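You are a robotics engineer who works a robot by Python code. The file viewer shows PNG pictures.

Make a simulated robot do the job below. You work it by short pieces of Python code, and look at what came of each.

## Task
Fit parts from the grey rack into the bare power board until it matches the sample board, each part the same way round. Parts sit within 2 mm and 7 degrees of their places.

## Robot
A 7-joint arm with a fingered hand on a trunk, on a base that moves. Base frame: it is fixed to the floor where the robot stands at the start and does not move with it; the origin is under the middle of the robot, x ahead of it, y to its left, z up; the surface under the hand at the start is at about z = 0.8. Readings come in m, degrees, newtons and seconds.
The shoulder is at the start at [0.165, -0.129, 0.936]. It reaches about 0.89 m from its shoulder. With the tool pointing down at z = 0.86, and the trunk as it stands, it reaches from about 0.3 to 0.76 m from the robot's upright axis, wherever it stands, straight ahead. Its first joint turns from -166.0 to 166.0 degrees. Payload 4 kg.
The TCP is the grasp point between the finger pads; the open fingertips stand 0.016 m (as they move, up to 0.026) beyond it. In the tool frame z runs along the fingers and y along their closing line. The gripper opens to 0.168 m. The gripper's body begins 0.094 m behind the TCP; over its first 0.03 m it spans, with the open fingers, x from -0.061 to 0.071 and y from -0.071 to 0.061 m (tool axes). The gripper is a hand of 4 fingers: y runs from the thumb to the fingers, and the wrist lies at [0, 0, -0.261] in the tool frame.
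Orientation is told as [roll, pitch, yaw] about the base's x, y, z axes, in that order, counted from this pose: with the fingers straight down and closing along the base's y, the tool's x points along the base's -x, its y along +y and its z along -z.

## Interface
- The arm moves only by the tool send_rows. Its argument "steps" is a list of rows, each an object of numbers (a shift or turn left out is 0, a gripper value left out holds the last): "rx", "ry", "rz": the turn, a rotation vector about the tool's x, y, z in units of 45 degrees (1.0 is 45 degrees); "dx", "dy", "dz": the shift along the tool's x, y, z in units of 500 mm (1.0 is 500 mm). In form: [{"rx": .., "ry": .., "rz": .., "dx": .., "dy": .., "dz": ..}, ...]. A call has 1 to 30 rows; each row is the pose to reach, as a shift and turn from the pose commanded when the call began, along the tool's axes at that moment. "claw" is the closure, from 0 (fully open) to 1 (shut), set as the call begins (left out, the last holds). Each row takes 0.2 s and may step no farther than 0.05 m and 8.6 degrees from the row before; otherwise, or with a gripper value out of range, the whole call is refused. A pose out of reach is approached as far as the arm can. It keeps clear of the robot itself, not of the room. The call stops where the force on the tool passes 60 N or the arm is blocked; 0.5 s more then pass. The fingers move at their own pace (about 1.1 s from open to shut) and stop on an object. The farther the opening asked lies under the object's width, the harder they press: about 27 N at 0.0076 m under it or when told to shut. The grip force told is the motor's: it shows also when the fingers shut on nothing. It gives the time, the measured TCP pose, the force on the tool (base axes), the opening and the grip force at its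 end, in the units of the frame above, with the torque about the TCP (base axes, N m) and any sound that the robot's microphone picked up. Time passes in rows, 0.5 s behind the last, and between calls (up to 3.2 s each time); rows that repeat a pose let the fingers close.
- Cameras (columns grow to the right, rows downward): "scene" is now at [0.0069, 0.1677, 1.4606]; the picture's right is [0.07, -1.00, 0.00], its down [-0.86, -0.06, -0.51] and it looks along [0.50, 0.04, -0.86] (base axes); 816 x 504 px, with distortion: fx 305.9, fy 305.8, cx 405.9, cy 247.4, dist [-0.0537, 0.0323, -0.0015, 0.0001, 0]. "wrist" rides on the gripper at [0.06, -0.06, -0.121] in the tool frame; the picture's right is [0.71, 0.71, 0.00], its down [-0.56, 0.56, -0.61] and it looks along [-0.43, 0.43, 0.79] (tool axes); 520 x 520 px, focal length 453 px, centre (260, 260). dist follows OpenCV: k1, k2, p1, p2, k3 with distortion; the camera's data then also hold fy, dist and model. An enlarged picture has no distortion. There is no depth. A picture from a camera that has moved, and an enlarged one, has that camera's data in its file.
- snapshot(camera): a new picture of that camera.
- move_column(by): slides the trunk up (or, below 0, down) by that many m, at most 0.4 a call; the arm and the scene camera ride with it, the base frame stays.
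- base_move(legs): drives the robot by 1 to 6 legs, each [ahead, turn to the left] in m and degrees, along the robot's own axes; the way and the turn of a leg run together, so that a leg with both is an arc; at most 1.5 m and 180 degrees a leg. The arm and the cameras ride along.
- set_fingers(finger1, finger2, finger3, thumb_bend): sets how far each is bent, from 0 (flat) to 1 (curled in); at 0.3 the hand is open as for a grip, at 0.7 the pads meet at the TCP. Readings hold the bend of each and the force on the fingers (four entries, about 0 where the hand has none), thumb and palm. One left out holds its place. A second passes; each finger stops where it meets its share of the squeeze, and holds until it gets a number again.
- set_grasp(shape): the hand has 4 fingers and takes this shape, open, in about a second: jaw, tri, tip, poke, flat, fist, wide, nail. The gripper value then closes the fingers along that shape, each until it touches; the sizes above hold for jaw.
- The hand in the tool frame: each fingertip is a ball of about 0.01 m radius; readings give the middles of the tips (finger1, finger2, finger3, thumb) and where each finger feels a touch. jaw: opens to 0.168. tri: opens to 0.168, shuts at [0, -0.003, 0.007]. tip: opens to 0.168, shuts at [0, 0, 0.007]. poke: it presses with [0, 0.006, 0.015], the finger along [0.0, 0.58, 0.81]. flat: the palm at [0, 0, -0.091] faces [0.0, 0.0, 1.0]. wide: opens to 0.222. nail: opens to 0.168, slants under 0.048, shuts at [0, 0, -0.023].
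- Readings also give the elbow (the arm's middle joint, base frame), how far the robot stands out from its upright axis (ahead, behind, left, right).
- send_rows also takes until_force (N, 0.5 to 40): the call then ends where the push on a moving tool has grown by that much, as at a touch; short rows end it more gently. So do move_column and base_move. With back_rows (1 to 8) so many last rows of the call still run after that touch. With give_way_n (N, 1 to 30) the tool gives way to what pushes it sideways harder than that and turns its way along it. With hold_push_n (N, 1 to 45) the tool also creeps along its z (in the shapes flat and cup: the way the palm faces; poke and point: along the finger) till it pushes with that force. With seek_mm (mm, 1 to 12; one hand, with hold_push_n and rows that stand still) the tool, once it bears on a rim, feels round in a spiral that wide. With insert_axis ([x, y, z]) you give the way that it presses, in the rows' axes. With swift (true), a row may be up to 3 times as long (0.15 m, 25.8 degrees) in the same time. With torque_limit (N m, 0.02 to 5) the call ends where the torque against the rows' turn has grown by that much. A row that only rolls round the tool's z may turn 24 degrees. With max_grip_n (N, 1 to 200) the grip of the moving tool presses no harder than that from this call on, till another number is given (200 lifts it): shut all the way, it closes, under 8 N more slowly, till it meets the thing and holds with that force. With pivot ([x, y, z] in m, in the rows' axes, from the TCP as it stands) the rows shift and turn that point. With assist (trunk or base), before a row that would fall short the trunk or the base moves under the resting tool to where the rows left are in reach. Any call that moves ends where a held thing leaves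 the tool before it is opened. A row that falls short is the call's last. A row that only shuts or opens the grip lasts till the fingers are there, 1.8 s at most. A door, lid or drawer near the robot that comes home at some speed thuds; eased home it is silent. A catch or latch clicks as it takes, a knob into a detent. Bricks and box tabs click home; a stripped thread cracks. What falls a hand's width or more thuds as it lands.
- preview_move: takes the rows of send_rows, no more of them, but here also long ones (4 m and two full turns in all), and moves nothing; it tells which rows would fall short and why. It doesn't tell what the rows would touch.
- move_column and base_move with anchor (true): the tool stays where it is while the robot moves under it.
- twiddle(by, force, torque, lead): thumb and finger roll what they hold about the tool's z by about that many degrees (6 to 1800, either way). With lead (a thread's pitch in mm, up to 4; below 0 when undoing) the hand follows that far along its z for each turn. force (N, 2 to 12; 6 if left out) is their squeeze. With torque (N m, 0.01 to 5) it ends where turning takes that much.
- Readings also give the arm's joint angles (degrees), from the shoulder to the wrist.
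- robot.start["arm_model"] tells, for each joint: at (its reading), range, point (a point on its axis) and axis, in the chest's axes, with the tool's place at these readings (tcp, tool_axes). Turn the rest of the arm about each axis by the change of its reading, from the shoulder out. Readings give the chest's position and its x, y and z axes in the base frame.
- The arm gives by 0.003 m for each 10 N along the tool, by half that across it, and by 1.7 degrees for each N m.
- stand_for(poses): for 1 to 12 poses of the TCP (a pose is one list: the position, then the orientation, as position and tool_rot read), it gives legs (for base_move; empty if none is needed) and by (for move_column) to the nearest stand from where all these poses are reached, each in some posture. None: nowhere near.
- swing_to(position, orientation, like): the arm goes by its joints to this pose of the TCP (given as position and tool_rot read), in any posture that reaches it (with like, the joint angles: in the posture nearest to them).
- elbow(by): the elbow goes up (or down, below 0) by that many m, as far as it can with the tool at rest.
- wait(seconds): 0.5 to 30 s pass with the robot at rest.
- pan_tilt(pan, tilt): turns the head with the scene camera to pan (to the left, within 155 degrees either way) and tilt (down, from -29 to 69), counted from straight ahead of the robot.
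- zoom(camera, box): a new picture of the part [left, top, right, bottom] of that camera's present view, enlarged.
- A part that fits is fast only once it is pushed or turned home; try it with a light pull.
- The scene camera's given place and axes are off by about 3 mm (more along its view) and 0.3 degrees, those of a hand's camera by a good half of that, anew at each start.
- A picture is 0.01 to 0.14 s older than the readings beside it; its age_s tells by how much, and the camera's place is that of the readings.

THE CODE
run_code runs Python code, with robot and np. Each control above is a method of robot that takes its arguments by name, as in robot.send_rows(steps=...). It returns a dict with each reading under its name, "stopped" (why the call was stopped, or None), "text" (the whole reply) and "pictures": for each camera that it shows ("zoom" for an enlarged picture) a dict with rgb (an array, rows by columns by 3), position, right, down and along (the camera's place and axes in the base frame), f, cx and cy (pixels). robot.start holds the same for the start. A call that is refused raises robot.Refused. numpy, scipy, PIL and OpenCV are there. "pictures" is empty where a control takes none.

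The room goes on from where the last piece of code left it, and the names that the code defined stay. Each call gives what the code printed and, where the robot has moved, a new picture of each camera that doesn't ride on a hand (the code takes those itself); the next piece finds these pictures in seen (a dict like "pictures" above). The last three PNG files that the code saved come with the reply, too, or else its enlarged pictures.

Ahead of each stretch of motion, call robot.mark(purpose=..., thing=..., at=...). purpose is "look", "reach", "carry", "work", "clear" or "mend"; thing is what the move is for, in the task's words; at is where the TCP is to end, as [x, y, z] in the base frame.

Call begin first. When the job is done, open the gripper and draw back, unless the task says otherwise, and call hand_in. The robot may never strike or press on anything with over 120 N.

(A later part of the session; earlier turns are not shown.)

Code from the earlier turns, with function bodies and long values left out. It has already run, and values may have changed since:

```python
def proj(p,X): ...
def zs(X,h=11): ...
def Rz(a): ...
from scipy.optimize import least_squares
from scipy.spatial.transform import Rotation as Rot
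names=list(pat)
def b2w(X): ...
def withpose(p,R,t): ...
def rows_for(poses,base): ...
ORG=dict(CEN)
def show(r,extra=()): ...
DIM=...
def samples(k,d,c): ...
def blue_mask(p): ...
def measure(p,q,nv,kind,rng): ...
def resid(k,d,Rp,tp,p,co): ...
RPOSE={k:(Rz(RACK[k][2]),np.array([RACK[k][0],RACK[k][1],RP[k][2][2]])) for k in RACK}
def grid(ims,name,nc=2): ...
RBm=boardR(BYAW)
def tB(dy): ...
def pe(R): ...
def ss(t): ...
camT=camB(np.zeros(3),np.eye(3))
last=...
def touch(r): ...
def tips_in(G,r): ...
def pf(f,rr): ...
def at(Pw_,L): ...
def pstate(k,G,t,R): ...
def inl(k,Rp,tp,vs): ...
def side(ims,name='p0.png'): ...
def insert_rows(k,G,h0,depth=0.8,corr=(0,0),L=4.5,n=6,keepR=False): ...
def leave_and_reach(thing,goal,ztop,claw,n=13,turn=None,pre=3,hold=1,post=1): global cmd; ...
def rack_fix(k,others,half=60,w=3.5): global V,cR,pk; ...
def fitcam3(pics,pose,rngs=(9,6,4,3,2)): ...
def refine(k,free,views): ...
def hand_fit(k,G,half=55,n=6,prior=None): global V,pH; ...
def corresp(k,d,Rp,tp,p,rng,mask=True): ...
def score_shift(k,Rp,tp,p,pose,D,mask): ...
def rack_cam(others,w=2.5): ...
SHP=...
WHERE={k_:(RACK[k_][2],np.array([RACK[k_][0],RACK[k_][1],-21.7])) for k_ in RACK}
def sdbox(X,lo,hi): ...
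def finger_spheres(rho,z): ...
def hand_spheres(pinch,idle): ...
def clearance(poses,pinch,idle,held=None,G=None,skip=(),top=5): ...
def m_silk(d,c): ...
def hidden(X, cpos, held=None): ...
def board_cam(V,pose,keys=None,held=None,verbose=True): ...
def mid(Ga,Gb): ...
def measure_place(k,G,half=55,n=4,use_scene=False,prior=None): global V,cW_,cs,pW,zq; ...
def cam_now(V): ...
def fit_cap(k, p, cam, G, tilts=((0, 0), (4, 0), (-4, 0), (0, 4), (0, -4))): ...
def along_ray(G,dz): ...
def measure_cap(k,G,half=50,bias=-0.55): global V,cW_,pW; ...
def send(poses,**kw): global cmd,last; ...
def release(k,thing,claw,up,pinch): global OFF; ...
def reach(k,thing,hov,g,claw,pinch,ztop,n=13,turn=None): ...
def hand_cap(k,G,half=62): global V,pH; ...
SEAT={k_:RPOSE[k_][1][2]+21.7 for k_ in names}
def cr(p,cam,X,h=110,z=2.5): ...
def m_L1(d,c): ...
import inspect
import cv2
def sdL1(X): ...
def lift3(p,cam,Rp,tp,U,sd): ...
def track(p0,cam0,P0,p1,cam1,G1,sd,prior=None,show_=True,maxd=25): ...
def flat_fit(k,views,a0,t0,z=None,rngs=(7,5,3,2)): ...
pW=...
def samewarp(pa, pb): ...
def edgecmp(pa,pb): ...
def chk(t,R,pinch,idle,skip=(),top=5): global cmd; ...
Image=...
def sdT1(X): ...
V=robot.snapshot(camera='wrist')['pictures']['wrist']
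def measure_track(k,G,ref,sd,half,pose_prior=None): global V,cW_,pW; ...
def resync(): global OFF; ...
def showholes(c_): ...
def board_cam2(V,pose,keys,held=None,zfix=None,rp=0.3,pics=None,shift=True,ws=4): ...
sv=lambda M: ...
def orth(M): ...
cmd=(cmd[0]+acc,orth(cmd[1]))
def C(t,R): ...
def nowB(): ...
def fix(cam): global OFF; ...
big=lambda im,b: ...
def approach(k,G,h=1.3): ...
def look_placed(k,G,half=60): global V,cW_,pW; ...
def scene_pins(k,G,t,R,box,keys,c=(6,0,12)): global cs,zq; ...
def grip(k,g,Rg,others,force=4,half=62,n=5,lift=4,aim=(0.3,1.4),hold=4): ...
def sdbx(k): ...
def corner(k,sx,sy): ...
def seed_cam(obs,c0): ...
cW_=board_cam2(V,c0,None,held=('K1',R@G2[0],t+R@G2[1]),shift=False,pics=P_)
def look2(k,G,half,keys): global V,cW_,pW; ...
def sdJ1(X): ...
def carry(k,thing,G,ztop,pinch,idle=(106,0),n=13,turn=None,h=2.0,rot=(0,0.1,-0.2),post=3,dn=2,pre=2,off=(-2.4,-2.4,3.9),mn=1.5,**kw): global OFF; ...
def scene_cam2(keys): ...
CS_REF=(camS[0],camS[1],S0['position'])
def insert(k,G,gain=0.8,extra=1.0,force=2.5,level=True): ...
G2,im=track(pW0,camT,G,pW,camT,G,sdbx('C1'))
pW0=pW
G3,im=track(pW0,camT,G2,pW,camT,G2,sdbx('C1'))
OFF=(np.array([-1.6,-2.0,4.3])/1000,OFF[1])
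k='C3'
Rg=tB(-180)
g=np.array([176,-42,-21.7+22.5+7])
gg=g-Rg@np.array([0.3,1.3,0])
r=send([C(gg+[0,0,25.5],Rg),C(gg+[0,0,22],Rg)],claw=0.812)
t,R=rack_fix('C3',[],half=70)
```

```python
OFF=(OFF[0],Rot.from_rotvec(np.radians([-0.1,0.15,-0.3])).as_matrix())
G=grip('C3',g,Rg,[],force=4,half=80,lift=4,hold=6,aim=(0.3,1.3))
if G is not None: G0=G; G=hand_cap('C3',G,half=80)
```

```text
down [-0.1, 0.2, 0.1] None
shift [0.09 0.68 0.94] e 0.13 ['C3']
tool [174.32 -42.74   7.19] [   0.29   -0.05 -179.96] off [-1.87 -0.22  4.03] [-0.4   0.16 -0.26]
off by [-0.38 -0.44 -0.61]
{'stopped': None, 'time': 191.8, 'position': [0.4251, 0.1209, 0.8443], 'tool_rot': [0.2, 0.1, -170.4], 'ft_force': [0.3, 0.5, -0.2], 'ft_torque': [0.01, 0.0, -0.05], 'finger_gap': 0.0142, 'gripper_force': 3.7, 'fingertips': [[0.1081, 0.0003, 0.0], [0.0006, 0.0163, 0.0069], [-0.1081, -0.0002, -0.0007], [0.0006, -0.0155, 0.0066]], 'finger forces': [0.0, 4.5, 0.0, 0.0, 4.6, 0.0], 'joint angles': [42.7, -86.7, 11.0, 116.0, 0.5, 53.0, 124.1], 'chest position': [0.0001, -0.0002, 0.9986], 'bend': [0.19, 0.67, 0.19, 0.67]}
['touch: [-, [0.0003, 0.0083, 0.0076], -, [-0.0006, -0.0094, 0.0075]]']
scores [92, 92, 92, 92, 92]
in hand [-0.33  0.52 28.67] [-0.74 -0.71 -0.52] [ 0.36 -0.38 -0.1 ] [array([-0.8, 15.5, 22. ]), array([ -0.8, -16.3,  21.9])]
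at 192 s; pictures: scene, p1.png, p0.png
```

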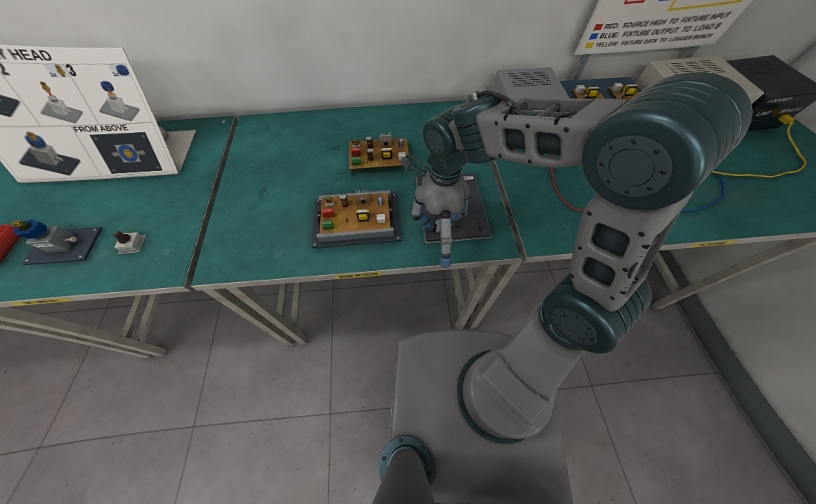

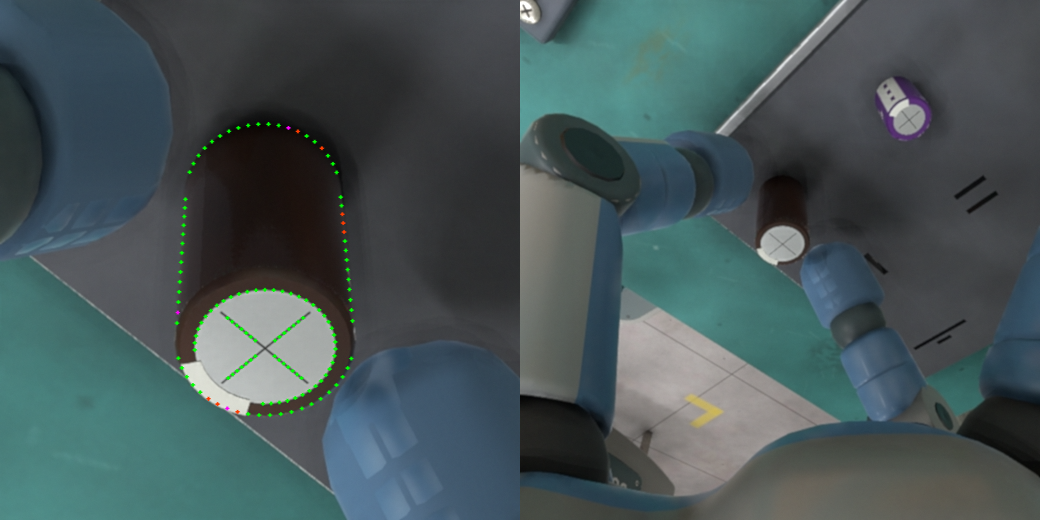

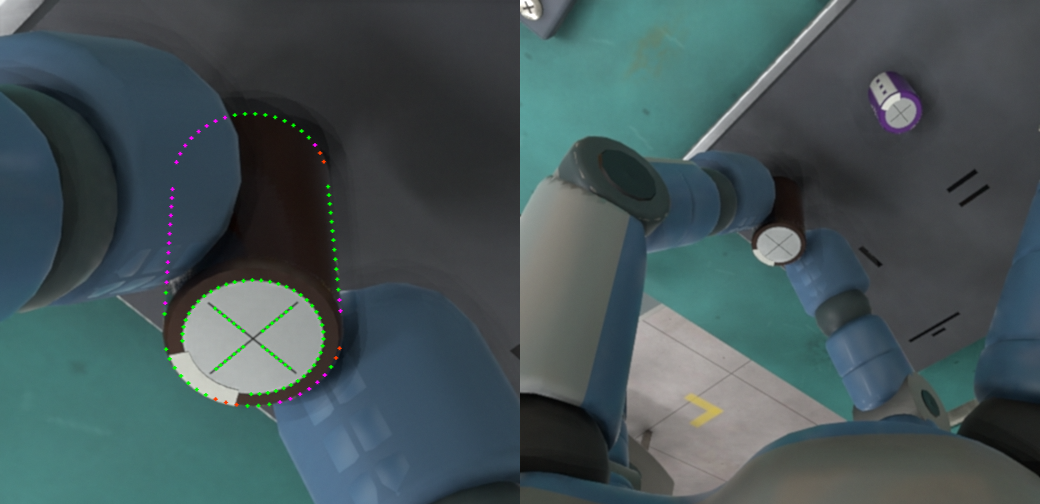

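```python
G=(orth(G[0]),G[1])
ok=carry('C3','capacitor C3',G,68,16.3,idle=(106,0),n=13,pre=2,post=3,h=2.0,off=(-1.7,-2.1,4.6),rot=(0,0.0,-0.1))
if ok:
    print(((np.array(last['position'])-cmd[0])*1000).round(1))
    t,R=look2('C3',G,80,['C1','J1','C3','L1','C2','Q1','T1','K1']); grid(board_cam.ims,'p1.png',3)
    G2,im=fit_cap('C3',pW,cW_,G); pstate('C3',G2,t,R); print('in hand',G2[1].round(2),(G2[1]-G[1]).round(2),np.degrees(Rot.from_matrix(G2[0]@G[0].T).as_rotvec()).round(2),tips_in(G2,last))
    zq=zs(b2w([-46,-6,12]),8)
    side([im,V['rgb'],zq['rgb']])
```

```text
clearance [(('f2', 'C2'), (9.3, 17)), (('f3', 'K1'), (10.3, 17)), (('part', 'T1'), (11.0, 10)), (('part', 'board'), (13.4, 14)), (('f2', 'C1'), (17.6, 17))]
{'stopped': None, 'time': 195.8, 'position': [0.4256, 0.3462, 0.8673], 'tool_rot': [0.8, 0.5, -81.0], 'ft_force': [-0.6, -0.1, 0.5], 'ft_torque': [-0.02, -0.01, 0.0], 'finger_gap': 0.0142, 'gripper_force': 4.2, 'fingertips': [[0.1081, 0.0003, 0.0], [0.0006, 0.0163, 0.0069], [-0.1081, -0.0002, -0.0007], [0.0006, -0.0155, 0.0066]], 'finger forces': [0.0, 4.5, 0.0, 0.0, 4.5, 0.0], 'joint angles': [15.0, -77.4, 28.9, 84.6, 0.7, 65.7, 52.8], 'chest position': [0.0006, -0.0, 0.9979], 'bend': [0.19, 0.67, 0.19, 0.67]}
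['touch: [-, [-0.0003, 0.0085, 0.0072], -, [0.0002, -0.009, 0.0065]]']
[-0.7 -0.8  2.3]
board: holes 0 lines {'C1': 14, 'J1': 14, 'C3': 16, 'L1': 14, 'C2': 1, 'Q1': 9, 'T1': 3, 'K1': 5} cost 0.7 tool [-45.85  -6.3   35.12] [  0.65   0.48 -90.27]
tool [-45.85  -6.3   35.12] [  0.65   0.48 -90.27] off [-1.11 -2.33  4.85] [ 0.15  0.02 -0.32]
C3 body [0.25 0.54 6.46] tilt/yaw [ 0.    0.15 -0.22] pin errors [[0.23, 0.56, 1.97], [0.23, 0.53, 1.95]]
scores [90, 90, 90, 90, 90]
C3 body [0.12 0.97 6.16] tilt/yaw [0.39 0.61 0.02] pin errors [[0.07, 1.0, 1.7], [0.07, 1.0, 1.62]]
in hand [-0.21  0.94 28.98] [0.12 0.42 0.31] [-0.38  0.47 -0.24] [array([-0.8, 15.3, 22.1]), array([ -0.9, -16.5,  22.3])]
at 196 s; pictures: scene, p1.png, p0.png
```

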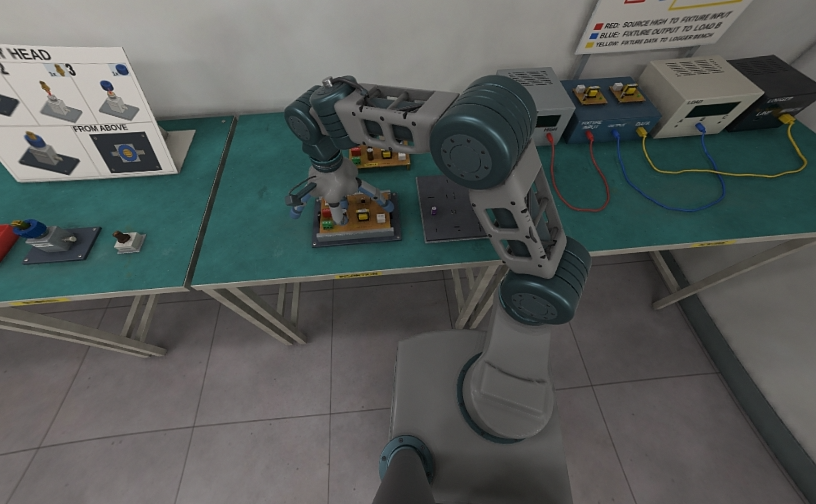

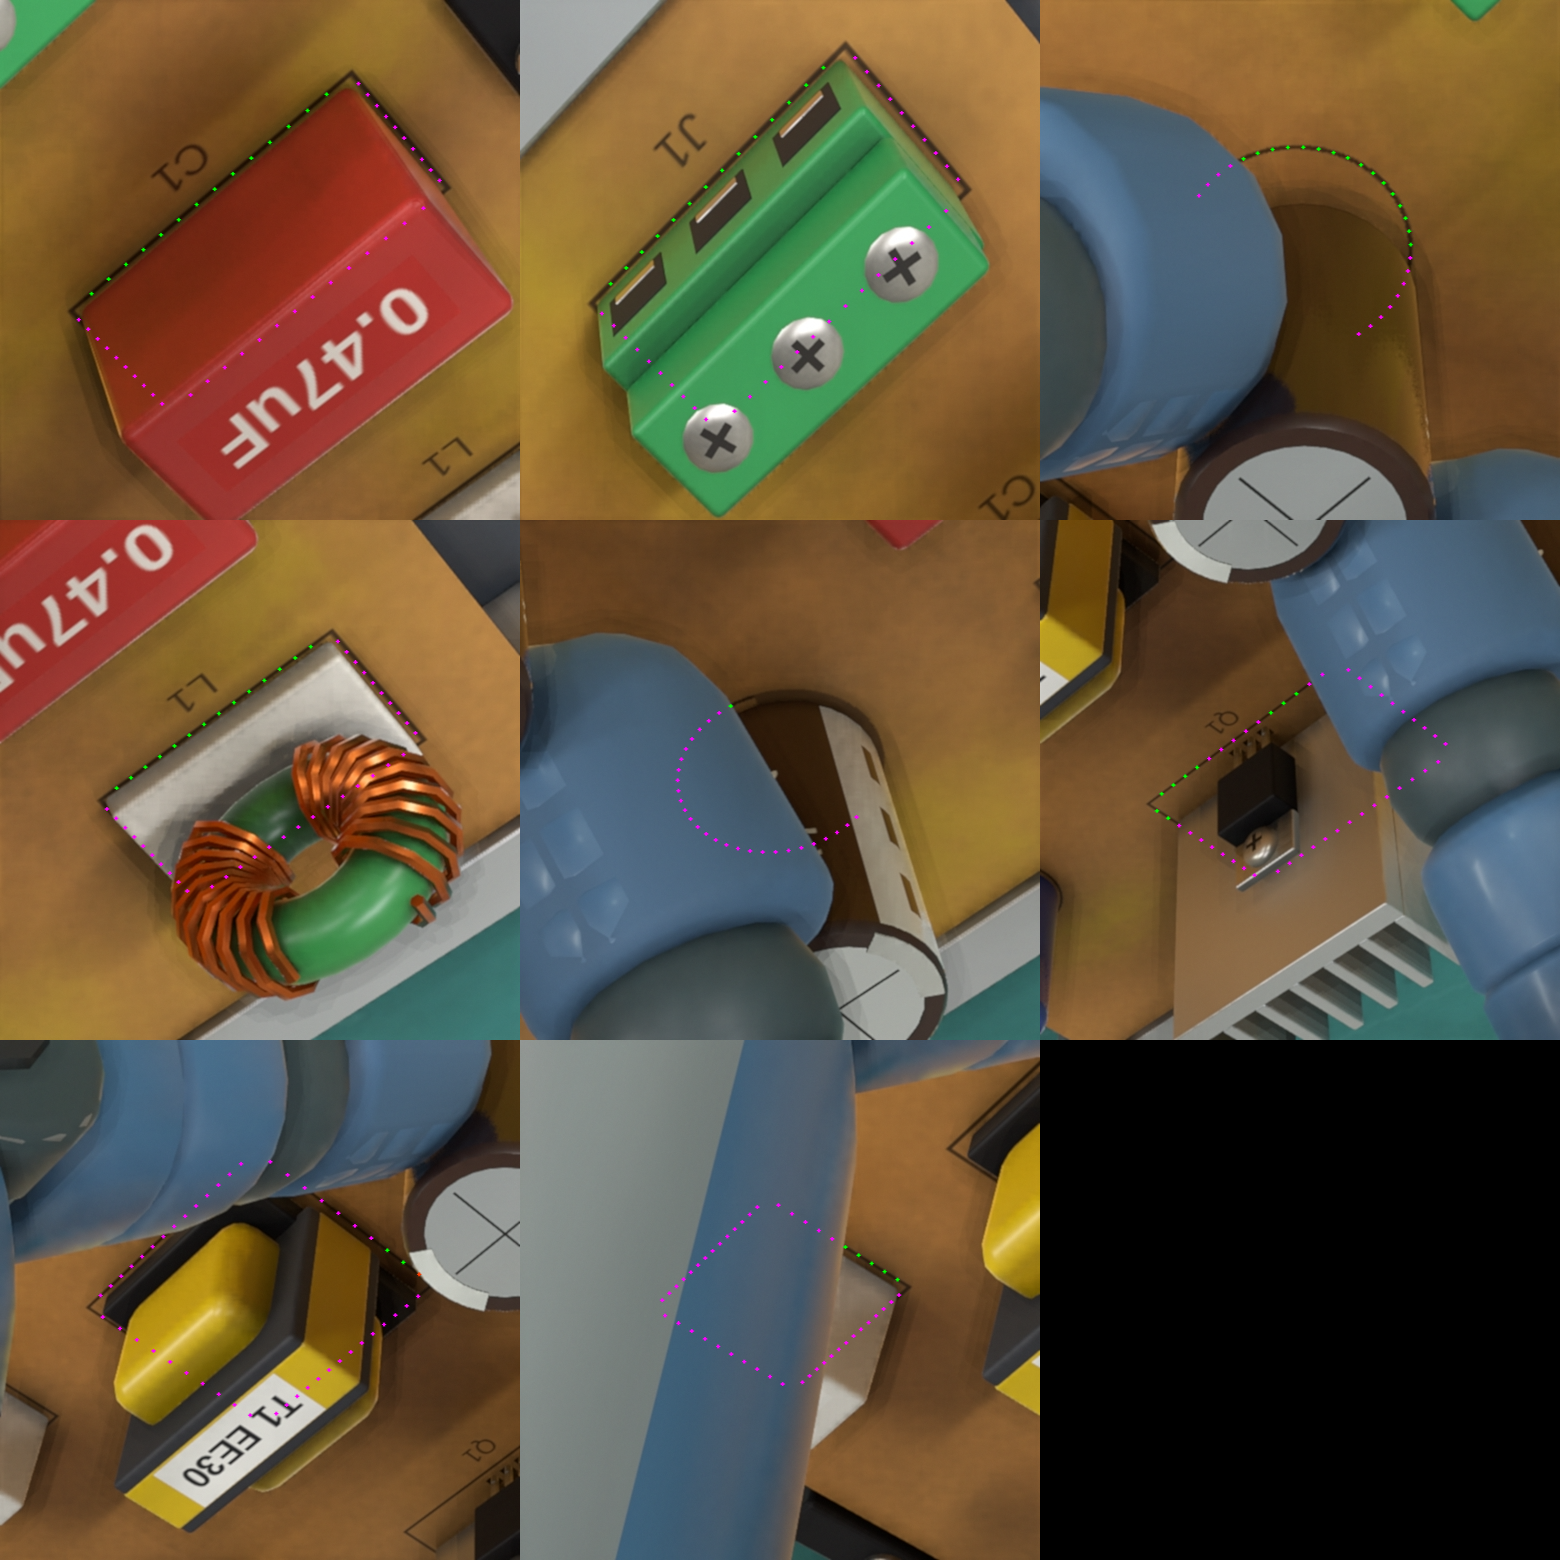

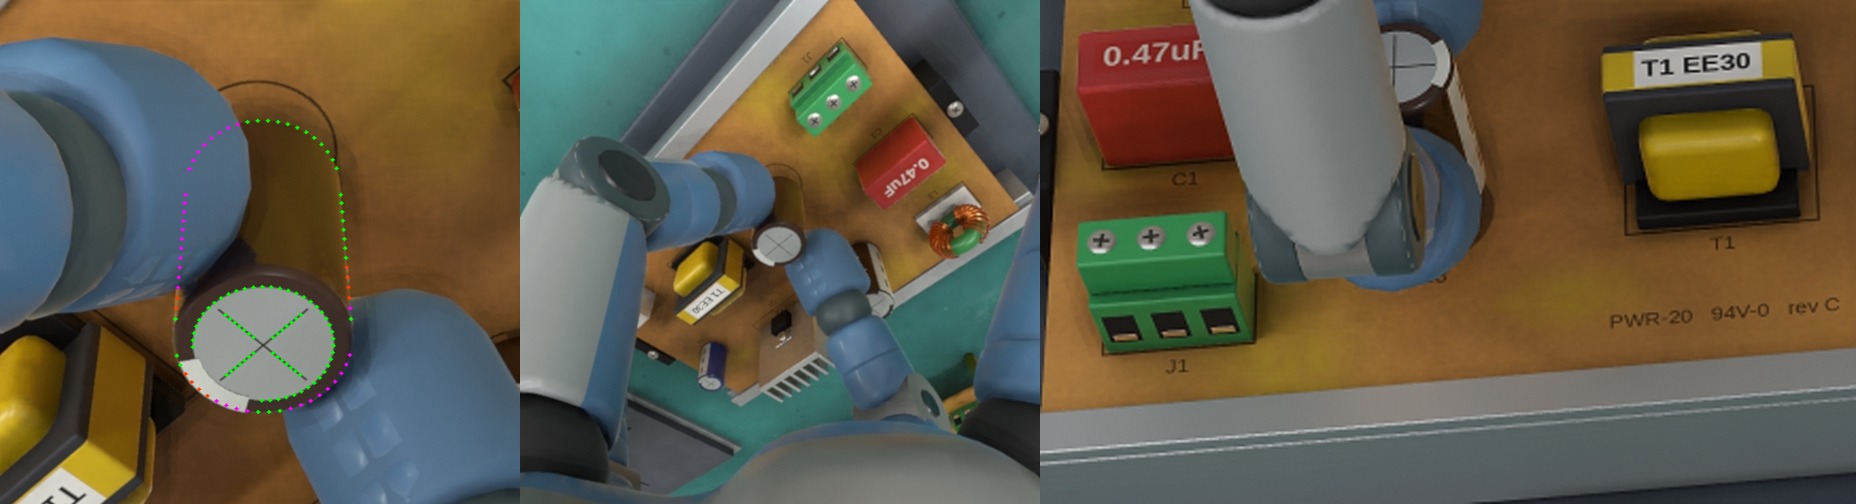

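```python
G=(orth(0.5*(G[0]+G2[0])),0.5*(G[1]+G2[1]))
r=insert('C3',G,gain=0.65,extra=1.1,level=False)
pW0=pW; t,R=look2('C3',G,80,['C1','J1','C3','L1','C2','Q1','T1','K1'])
G2,im=fit_cap('C3',pW,cW_,G); pstate('C3',G2,t,R); print('in hand',G2[1].round(2),(G2[1]-G[1]).round(2),np.degrees(Rot.from_matrix(G2[0]@G[0].T).as_rotvec()).round(2),tips_in(G2,last))
zq=zs(b2w([-46,-6,12]),8)
side([edgecmp(pW0,pW),im,zq['rgb']])
```

```text
{'stopped': None, 'time': 198.4, 'position': [0.4238, 0.3465, 0.8583], 'tool_rot': [0.8, 0.6, -81.1], 'ft_force': [0.3, -0.4, 1.1], 'ft_torque': [-0.03, -0.02, 0.02], 'finger_gap': 0.0127, 'gripper_force': 2.4, 'fingertips': [[0.1081, 0.0003, 0.0], [0.0002, 0.013, 0.0059], [-0.1079, -0.0008, -0.0002], [0.0001, -0.0141, 0.0063]], 'finger forces': [0.0, 1.7, 0.0, 0.1, 1.6, 0.0], 'joint angles': [15.2, -77.7, 29.5, 85.3, 0.7, 64.4, 52.9], 'chest position': [0.0006, -0.0, 0.9979]}
['touch: [-, [-0.0011, 0.009, 0.0063], -, [-0.0009, -0.0096, 0.006]]']
board: holes 0 lines {'C1': 14, 'J1': 14, 'C3': 6, 'L1': 14, 'C2': 0, 'Q1': 10, 'T1': 5, 'K1': 3} cost 0.47 tool [-46.42  -6.77  27.16] [  0.7    0.5  -90.35]
tool [-46.42  -6.77  27.16] [  0.7    0.5  -90.35] off [-1.16 -1.85  4.59] [ 0.17 -0.03 -0.4 ]
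C3 body [-0.4   0.31 -1.66] tilt/yaw [ 0.24  0.39 -0.18] pin errors [[-0.43, 0.34, -6.13], [-0.43, 0.32, -6.18]]
scores [88, 88, 88, 88, 88]
C3 body [ 0.12  0.   -0.34] tilt/yaw [0.23 0.43 0.53] pin errors [[0.09, -0.01, -4.81], [0.09, 0.06, -4.87]]
in hand [-0.78  0.44 27.5 ] [-0.51 -0.29 -1.33] [ 0.02  0.05 -0.7 ] [array([-0.8, 12.4, 21.7]), array([ -1.1, -14.7,  21.1])]
at 198 s; pictures: scene, p0.png
```

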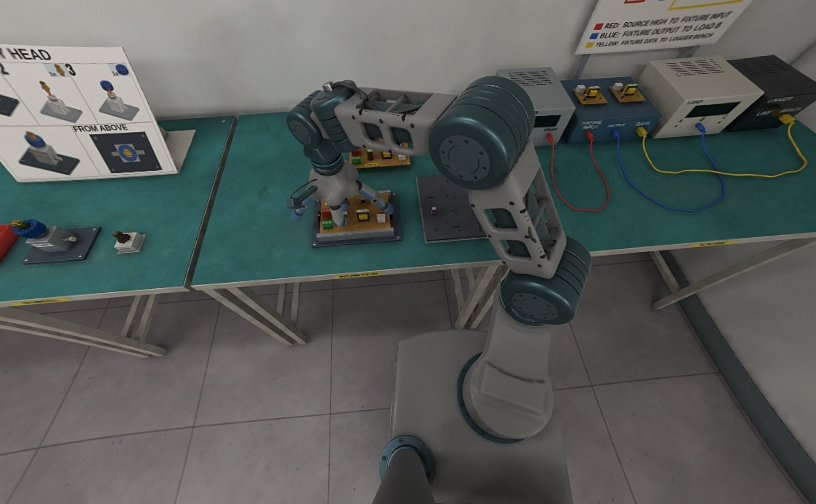

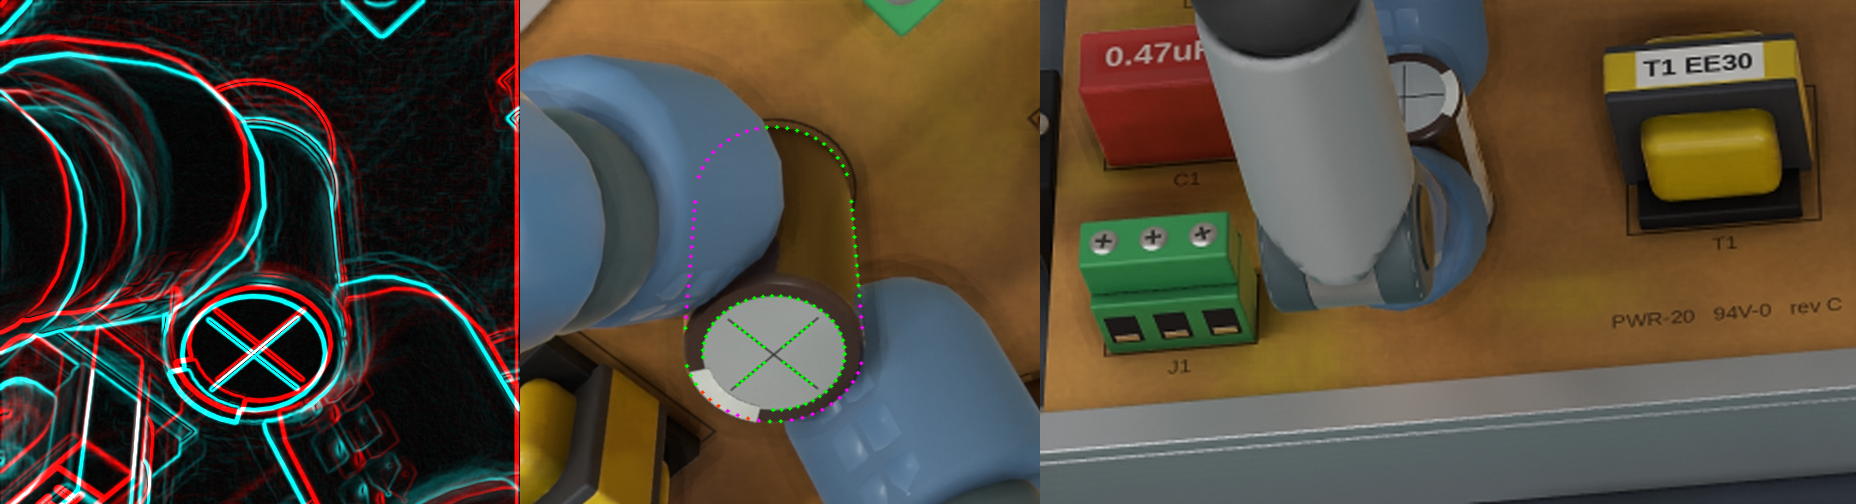

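```python
release('C3','capacitor C3',0.858,30,21)
t,R=nowB(); goal=np.array([150,-20,150.])
ts=np.linspace(0,1,11)[1:]; s_=np.array([ss(x) for x in ts])
pts=[(1-s)**2*t+2*s*(1-s)*np.array([t[0],t[1],140])+s*s*goal for s in s_]
poses=[C(p,tB(-90)) for p in pts]
m=clearance(poses,60,(124,-12)); pv=robot.preview_move(steps=rows_for(poses,cmd)); print(pv['text'][:200])
if m>3 and 'every row' in pv['text']:
    robot.mark(purpose='clear',thing='power board',at=list(map(float,b2w(goal))))
    r=send(poses,claw=0.4,max_grip_n=200); show(r)
    za=zs(b2w([-21,15,10]),22); zb=zs(b2w([47,228,5]),20)
    Image.fromarray(za['rgb']).save('p0.png'); Image.fromarray(zb['rgb']).save('p1.png')
```

```text
[]
released [0.7, 0.0, 0.1] 0.0227 None
clearance [(('f2', 'C2'), (10.5, 0)), (('f2', 'Q1'), (23.0, 0)), (('f2', 'L1'), (31.0, 0)), (('f2', 'board'), (41.7, 0)), (('f2', 'railF'), (41.7, 0))]
every row is in reach
fingertips at the last pose, as now bent (base frame): [[0.423, 0.273, 0.994], [0.464, 0.154, 0.975], [0.464, 0.028, 0.995], [0.422, 0.147, 0.976]]
{'stopped': None, 'time': 202.7, 'position': [0.4446, 0.1502, 0.9823], 'tool_rot': [-0.1, 0.0, -80.8], 'ft_force': [0.4, 0.6, 0.6], 'ft_torque': [-0.01, 0.05, -0.02], 'finger_gap': 0.1004, 'gripper_force': 0.0, 'fingertips': [[0.1241, 0.0001, -0.0121], [-0.0003, 0.059, 0.0072], [-0.1244, 0.0, -0.0126], [-0.0008, -0.06, 0.0055]], 'finger forces': [0.0, 0.0, 0.1, 0.0, 0.1, 0.0], 'joint angles': [31.4, -75.8, 3.3, 96.6, 0.1, 80.2, 35.0], 'chest position': [0.0006, -0.0001, 0.9979]}
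at 203 s; pictures: scene, p0.png, p1.png
```

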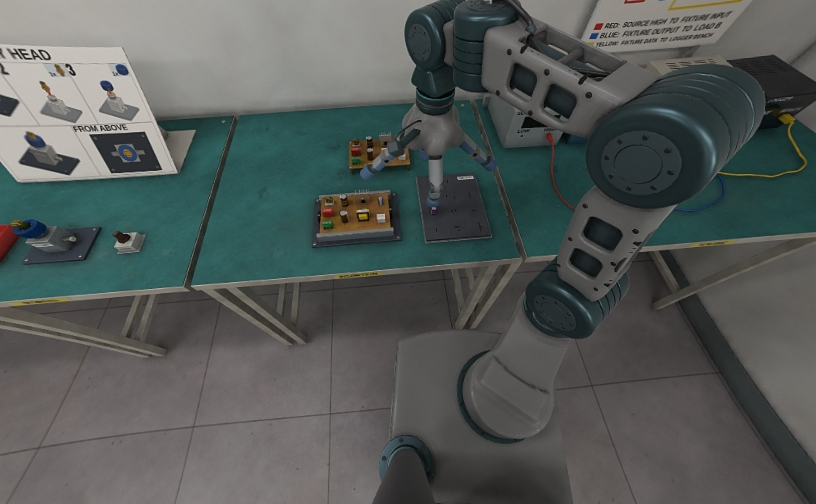

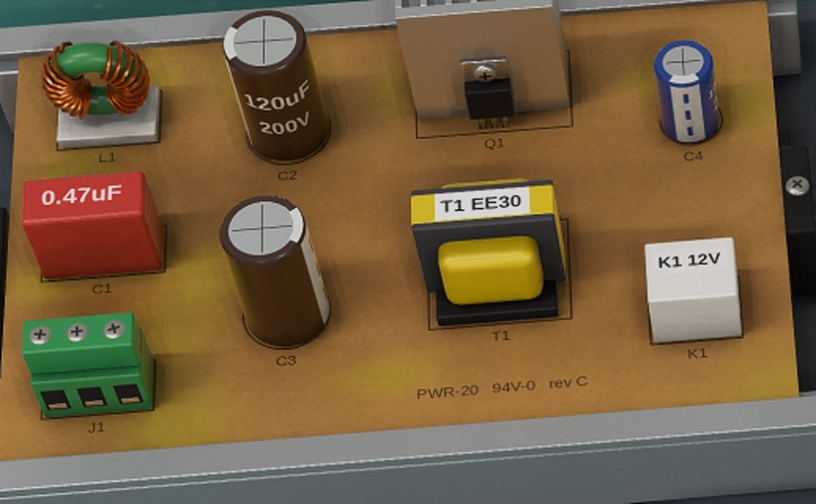

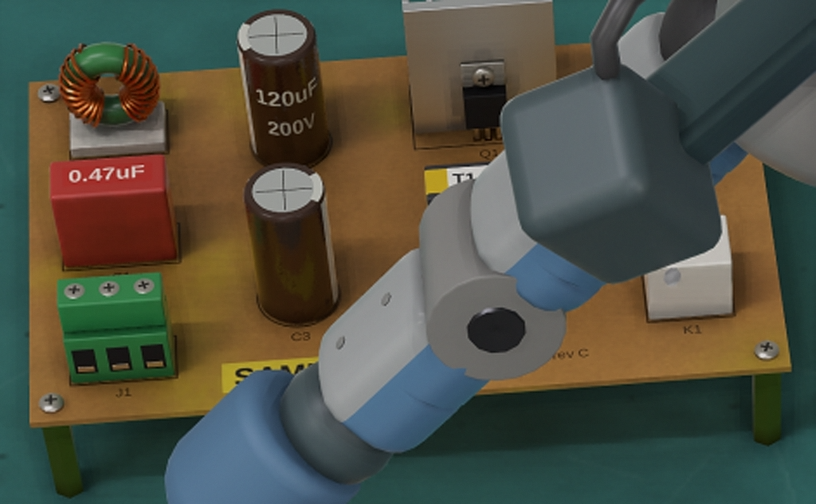

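```python
import os,glob
fs=sorted(glob.glob('*_zoom.png'),key=lambda f:int(f.split('_')[0])); print(len(fs),fs[:25],os.getcwd())
print([f for f in os.listdir('.') if not f.endswith('_zoom.png')][:60])
z1=zs(b2w([105,203,0]),7); z2=zs(b2w([42,-14,8]),7)
Image.fromarray(np.hstack([z1['rgb'],z2['rgb']])).save('p0.png')
ims=[cv2.resize(np.array(Image.open(f).convert('RGB')),(408,252)) for f in fs[:16]]
Image.fromarray(np.vstack([np.hstack(ims[i:i+4]) for i in range(0,len(ims)-3,4)])).save('p1.png')
```

```text
0 [] /workdir/runs/start0
['p1.png', 'now.json', '.link', '.new', 'wrack.png', 'p2.png', '.mark', 'sample.png', 'w.png', 'rackB.png', '.shown', 'board.png', 'det.png', 'p0.png', 'printed.txt', 'det2.png', 'w0.png', 'rackA.png', 'rack.png', 'wboard.png', 'pics', 'rb.png', 'wsample.png']
Traceback (most recent call last):
  File "code143", line 7, in <module>
    Image.fromarray(np.vstack([np.hstack(ims[i:i+4]) for i in range(0,len(ims)-3,4)])).save('p1.png')
                    ~~~~~~~~~^^^^^^^^^^^^^^^^^^^^^^^^^^^^^^^^^^^^^^^^^^^^^^^^^^^^^^^^
ValueError: need at least one array to concatenate
at 203 s; pictures: p0.png
```

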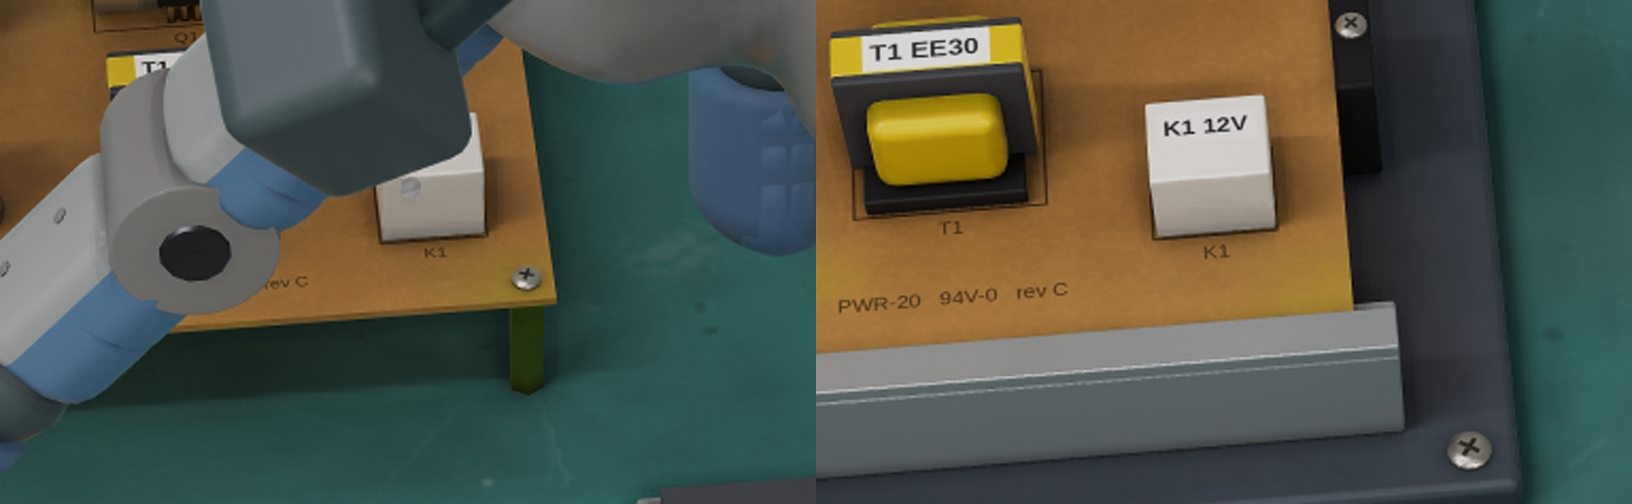

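View /workdir/runs/start0/sample.png

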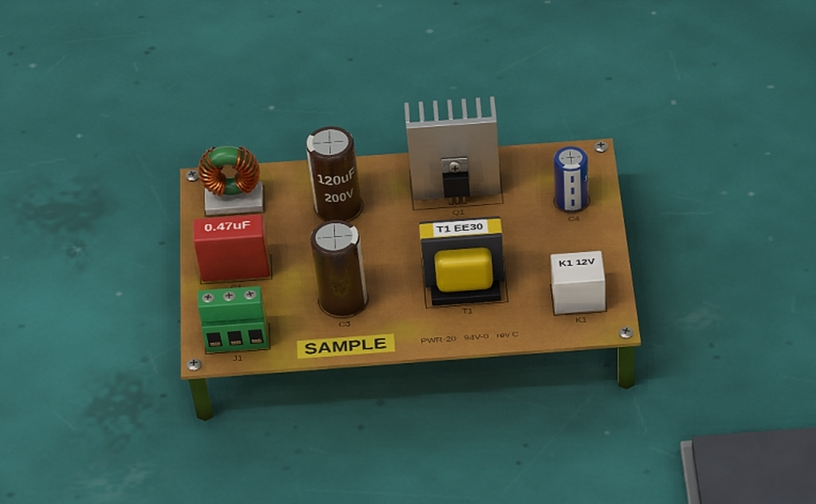

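```python
sn=robot.snapshot(camera='scene')['pictures']['scene']
c0=(CS_REF[0],CS_REF[1]+RBm.T@(sn['position']-CS_REF[2])*1000)
pics={k_:zs(b2w(np.r_[ORG[k_],DIM[k_]['H']/2]),8) for k_ in names}
for p in pics.values(): blue_mask(p); measure(p,np.array([[50.,50]]),np.array([[1.,0]]),np.array([0]),2)
# camera from the printed outlines of Q1, T1 and the front lines of the others
un=lambda x:(Rot.from_rotvec(x[:3]).as_matrix()@c0[0],c0[1]+x[3:]); x=np.zeros(6)
def vis(k_,c):
    (X,_,_,_),_=samples('s'+k_,DIM['s'+k_],c); X=X+RPOSE['s'+k_][1]; m=np.zeros(len(X),bool)
    for n_,(a,o) in WHERE.items():
        for s_ in np.linspace(0.0005,0.07,60):
            Y=(X+(c-X)*s_-o)@Rz(a)
            for sh in SHP[n_]:
                m|=(sdbox(Y,[sh[1],sh[3],0],[sh[2],sh[4],sh[5]])<0.25) if sh[0]=='b' else ((np.hypot(Y[:,0],Y[:,1])<sh[1]+0.25)&(Y[:,2]<sh[2]))
    return ~m
for rng in (8,5,3,2):
    cos={}
    for k_ in ('Q1','T1','C1','J1','L1','K1'):
        co=list(corresp('s'+k_,DIM['s'+k_],*RPOSE['s'+k_],withpose(pics[k_],*un(x)),rng)); co[0]=co[0]&vis(k_,un(x)[1]); cos[k_]=co
    x=least_squares(lambda x:np.concatenate([resid('s'+k_,DIM['s'+k_],*RPOSE['s'+k_],withpose(pics[k_],*un(x)),co) for k_,co in cos.items()]+[np.degrees(x[:3])/0.1,x[3:]/0.7]),x,x_scale=[1e-4]*3+[.1]*3,loss='cauchy',f_scale=0.8).x
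cs=un(x); print(cs[1],{k_:int(co[0].sum()) for k_,co in cos.items()})
out=[]
for k_ in names:
    Rp,tp,ims=flat_fit(k_,[(pics[k_],cs)],0,np.r_[ORG[k_],SEAT[k_]],z=True); print('   off place',(tp[:2]-ORG[k_]).round(2),'yaw',pe(Rp)[2]); out.append(ims[0][52:452,208:608])
Image.fromarray(np.vstack([np.hstack(out[i:i+3]) for i in (0,3,6)])).save('p0.png')
```

```text
[  64.5596 -451.0472  610.7058] {'Q1': 26, 'T1': 23, 'C1': 24, 'J1': 24, 'L1': 15, 'K1': 25}
L1 [-85.6   50.73   0.2 ] 0.47 score 73.33233382036262
   off place [ 0.4  -0.27] yaw 0.47
C1 [-85.64  13.     0.53] 2.66 score 55.32796125894457
   off place [ 0.36 -1.  ] yaw 2.66
J1 [-85.65 -22.38  -0.02] 0.03 score 87.37253276336415
   off place [ 0.35 -0.38] yaw 0.03
C2 [-45.78  43.92  -0.29] -0.19 score 110.64168147281232
   off place [ 0.22 -0.08] yaw -0.19
C3 [-45.62  -6.42  -0.29] -0.02 score 116.03347039707978
   off place [ 0.38 -0.42] yaw -0.02
Q1 [ 0.09 49.9   0.1 ] 0.28 score 91.22439144045518
   off place [ 0.09 -0.1 ] yaw 0.28
T1 [-0.43 -0.28 -0.14] -0.14 score 76.55172922172618
   off place [-0.43 -0.28] yaw -0.14
C4 [43.74 37.52  0.54] -0.35 score 135.8027705735937
   off place [-0.26 -0.48] yaw -0.35
K1 [ 21.31 -14.4    0.26] 0.41 score 0.05009120012879963
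   off place [-20.69  -0.4 ] yaw 0.41
at 203 s; pictures: p0.png
```

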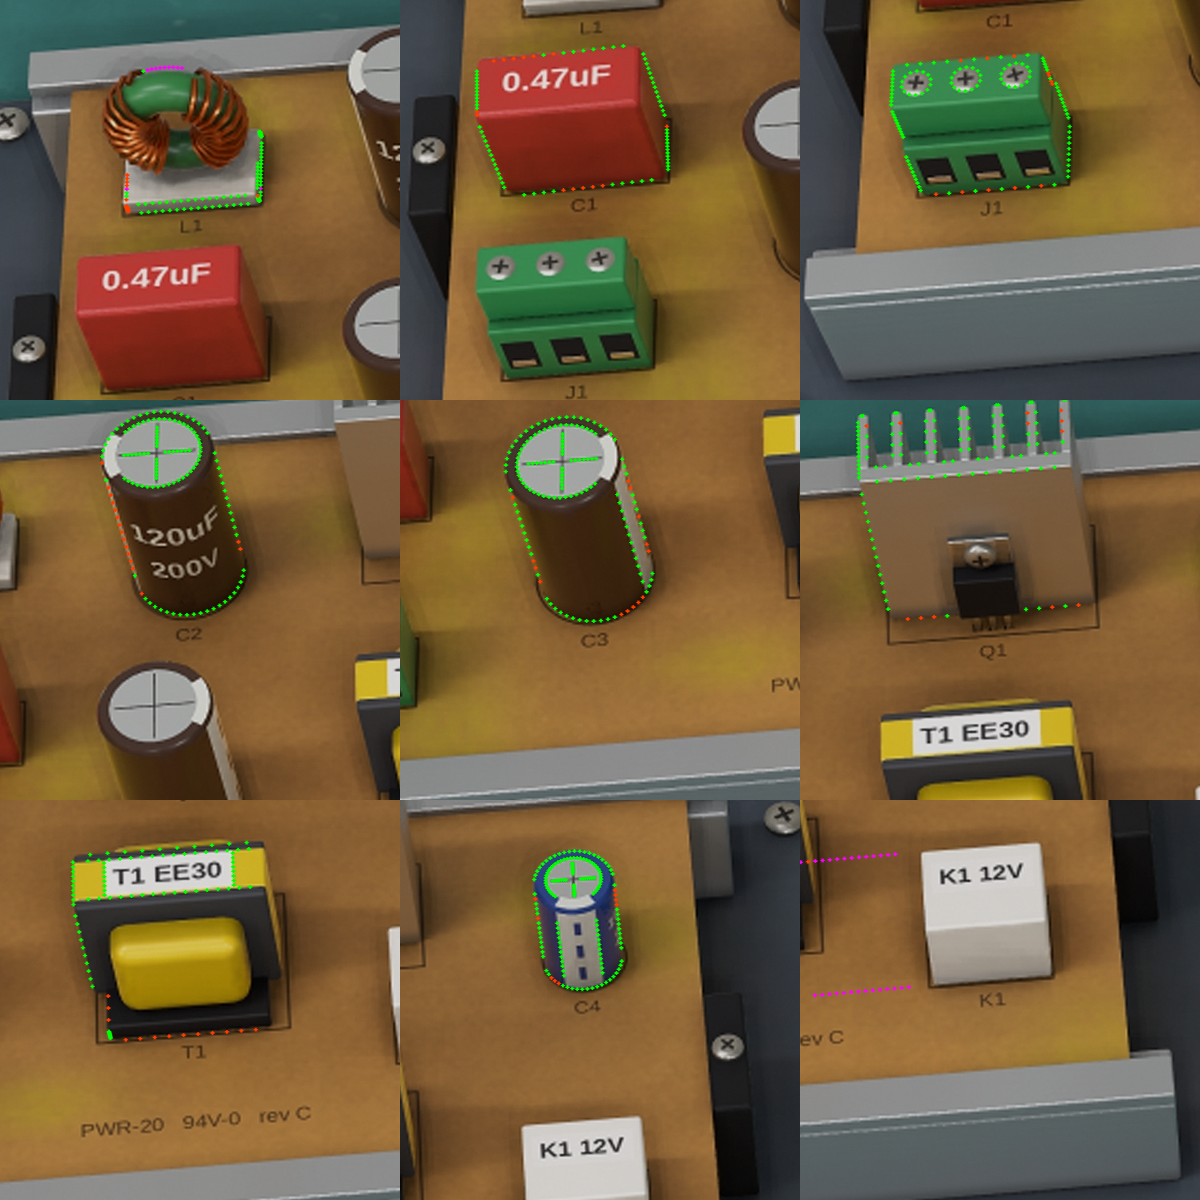

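```python
out=[]
for k_ in ('C1','K1'):
    p=zs(b2w(np.r_[ORG[k_],DIM[k_]['H']/2]),8); q=withpose(p,*cs); b=(268,122,548,382); im=big(p['rgb'],b).copy(); d=DIM[k_]
    for sx in (-1,1):
        for sy in (-1,1):
            for z in (0,d['H']):
                u=(proj(q,np.r_[ORG[k_],SEAT[k_]]+[sx*(d['a']-0.2),sy*(d['b']-0.2),z])-b[:2]+0.5)*3-0.5
                cv2.drawMarker(im,tuple(u.round().astype(int)),(0,255,255),cv2.MARKER_CROSS,12,1)
    out.append(im); print(k_,'px per mm',np.linalg.norm(proj(q,np.r_[ORG[k_],0]+[1,0,0])-proj(q,np.r_[ORG[k_],0]))*3)
Image.fromarray(np.hstack(out)).save('p0.png')
```

```text
C1 px per mm 18.65848426785292
K1 px per mm 18.739503060826554
at 203 s; pictures: p0.png
```

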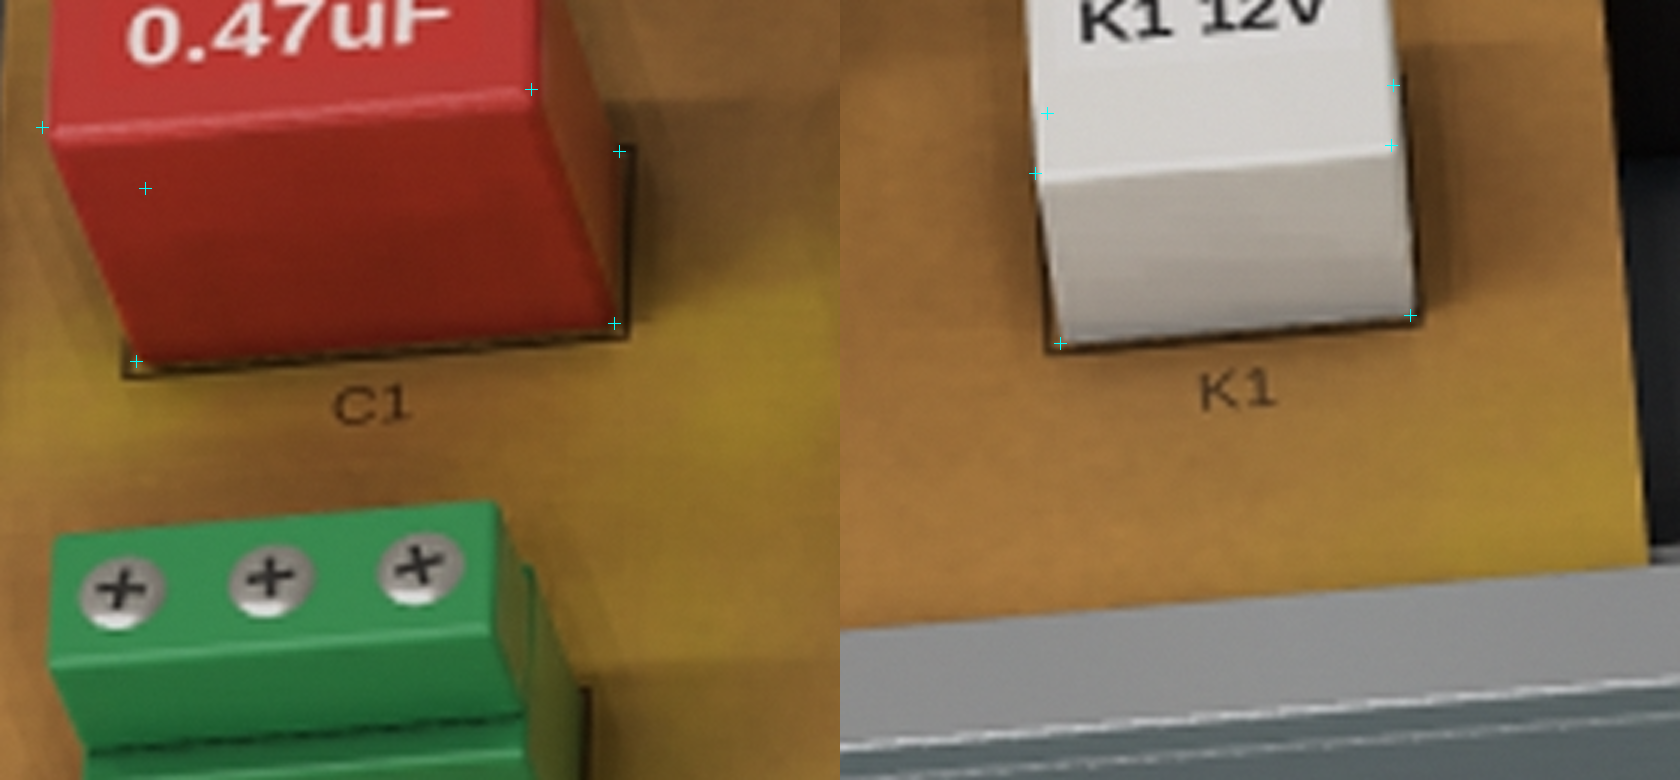

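Request:
hand_in()

```text
Handed in.
```

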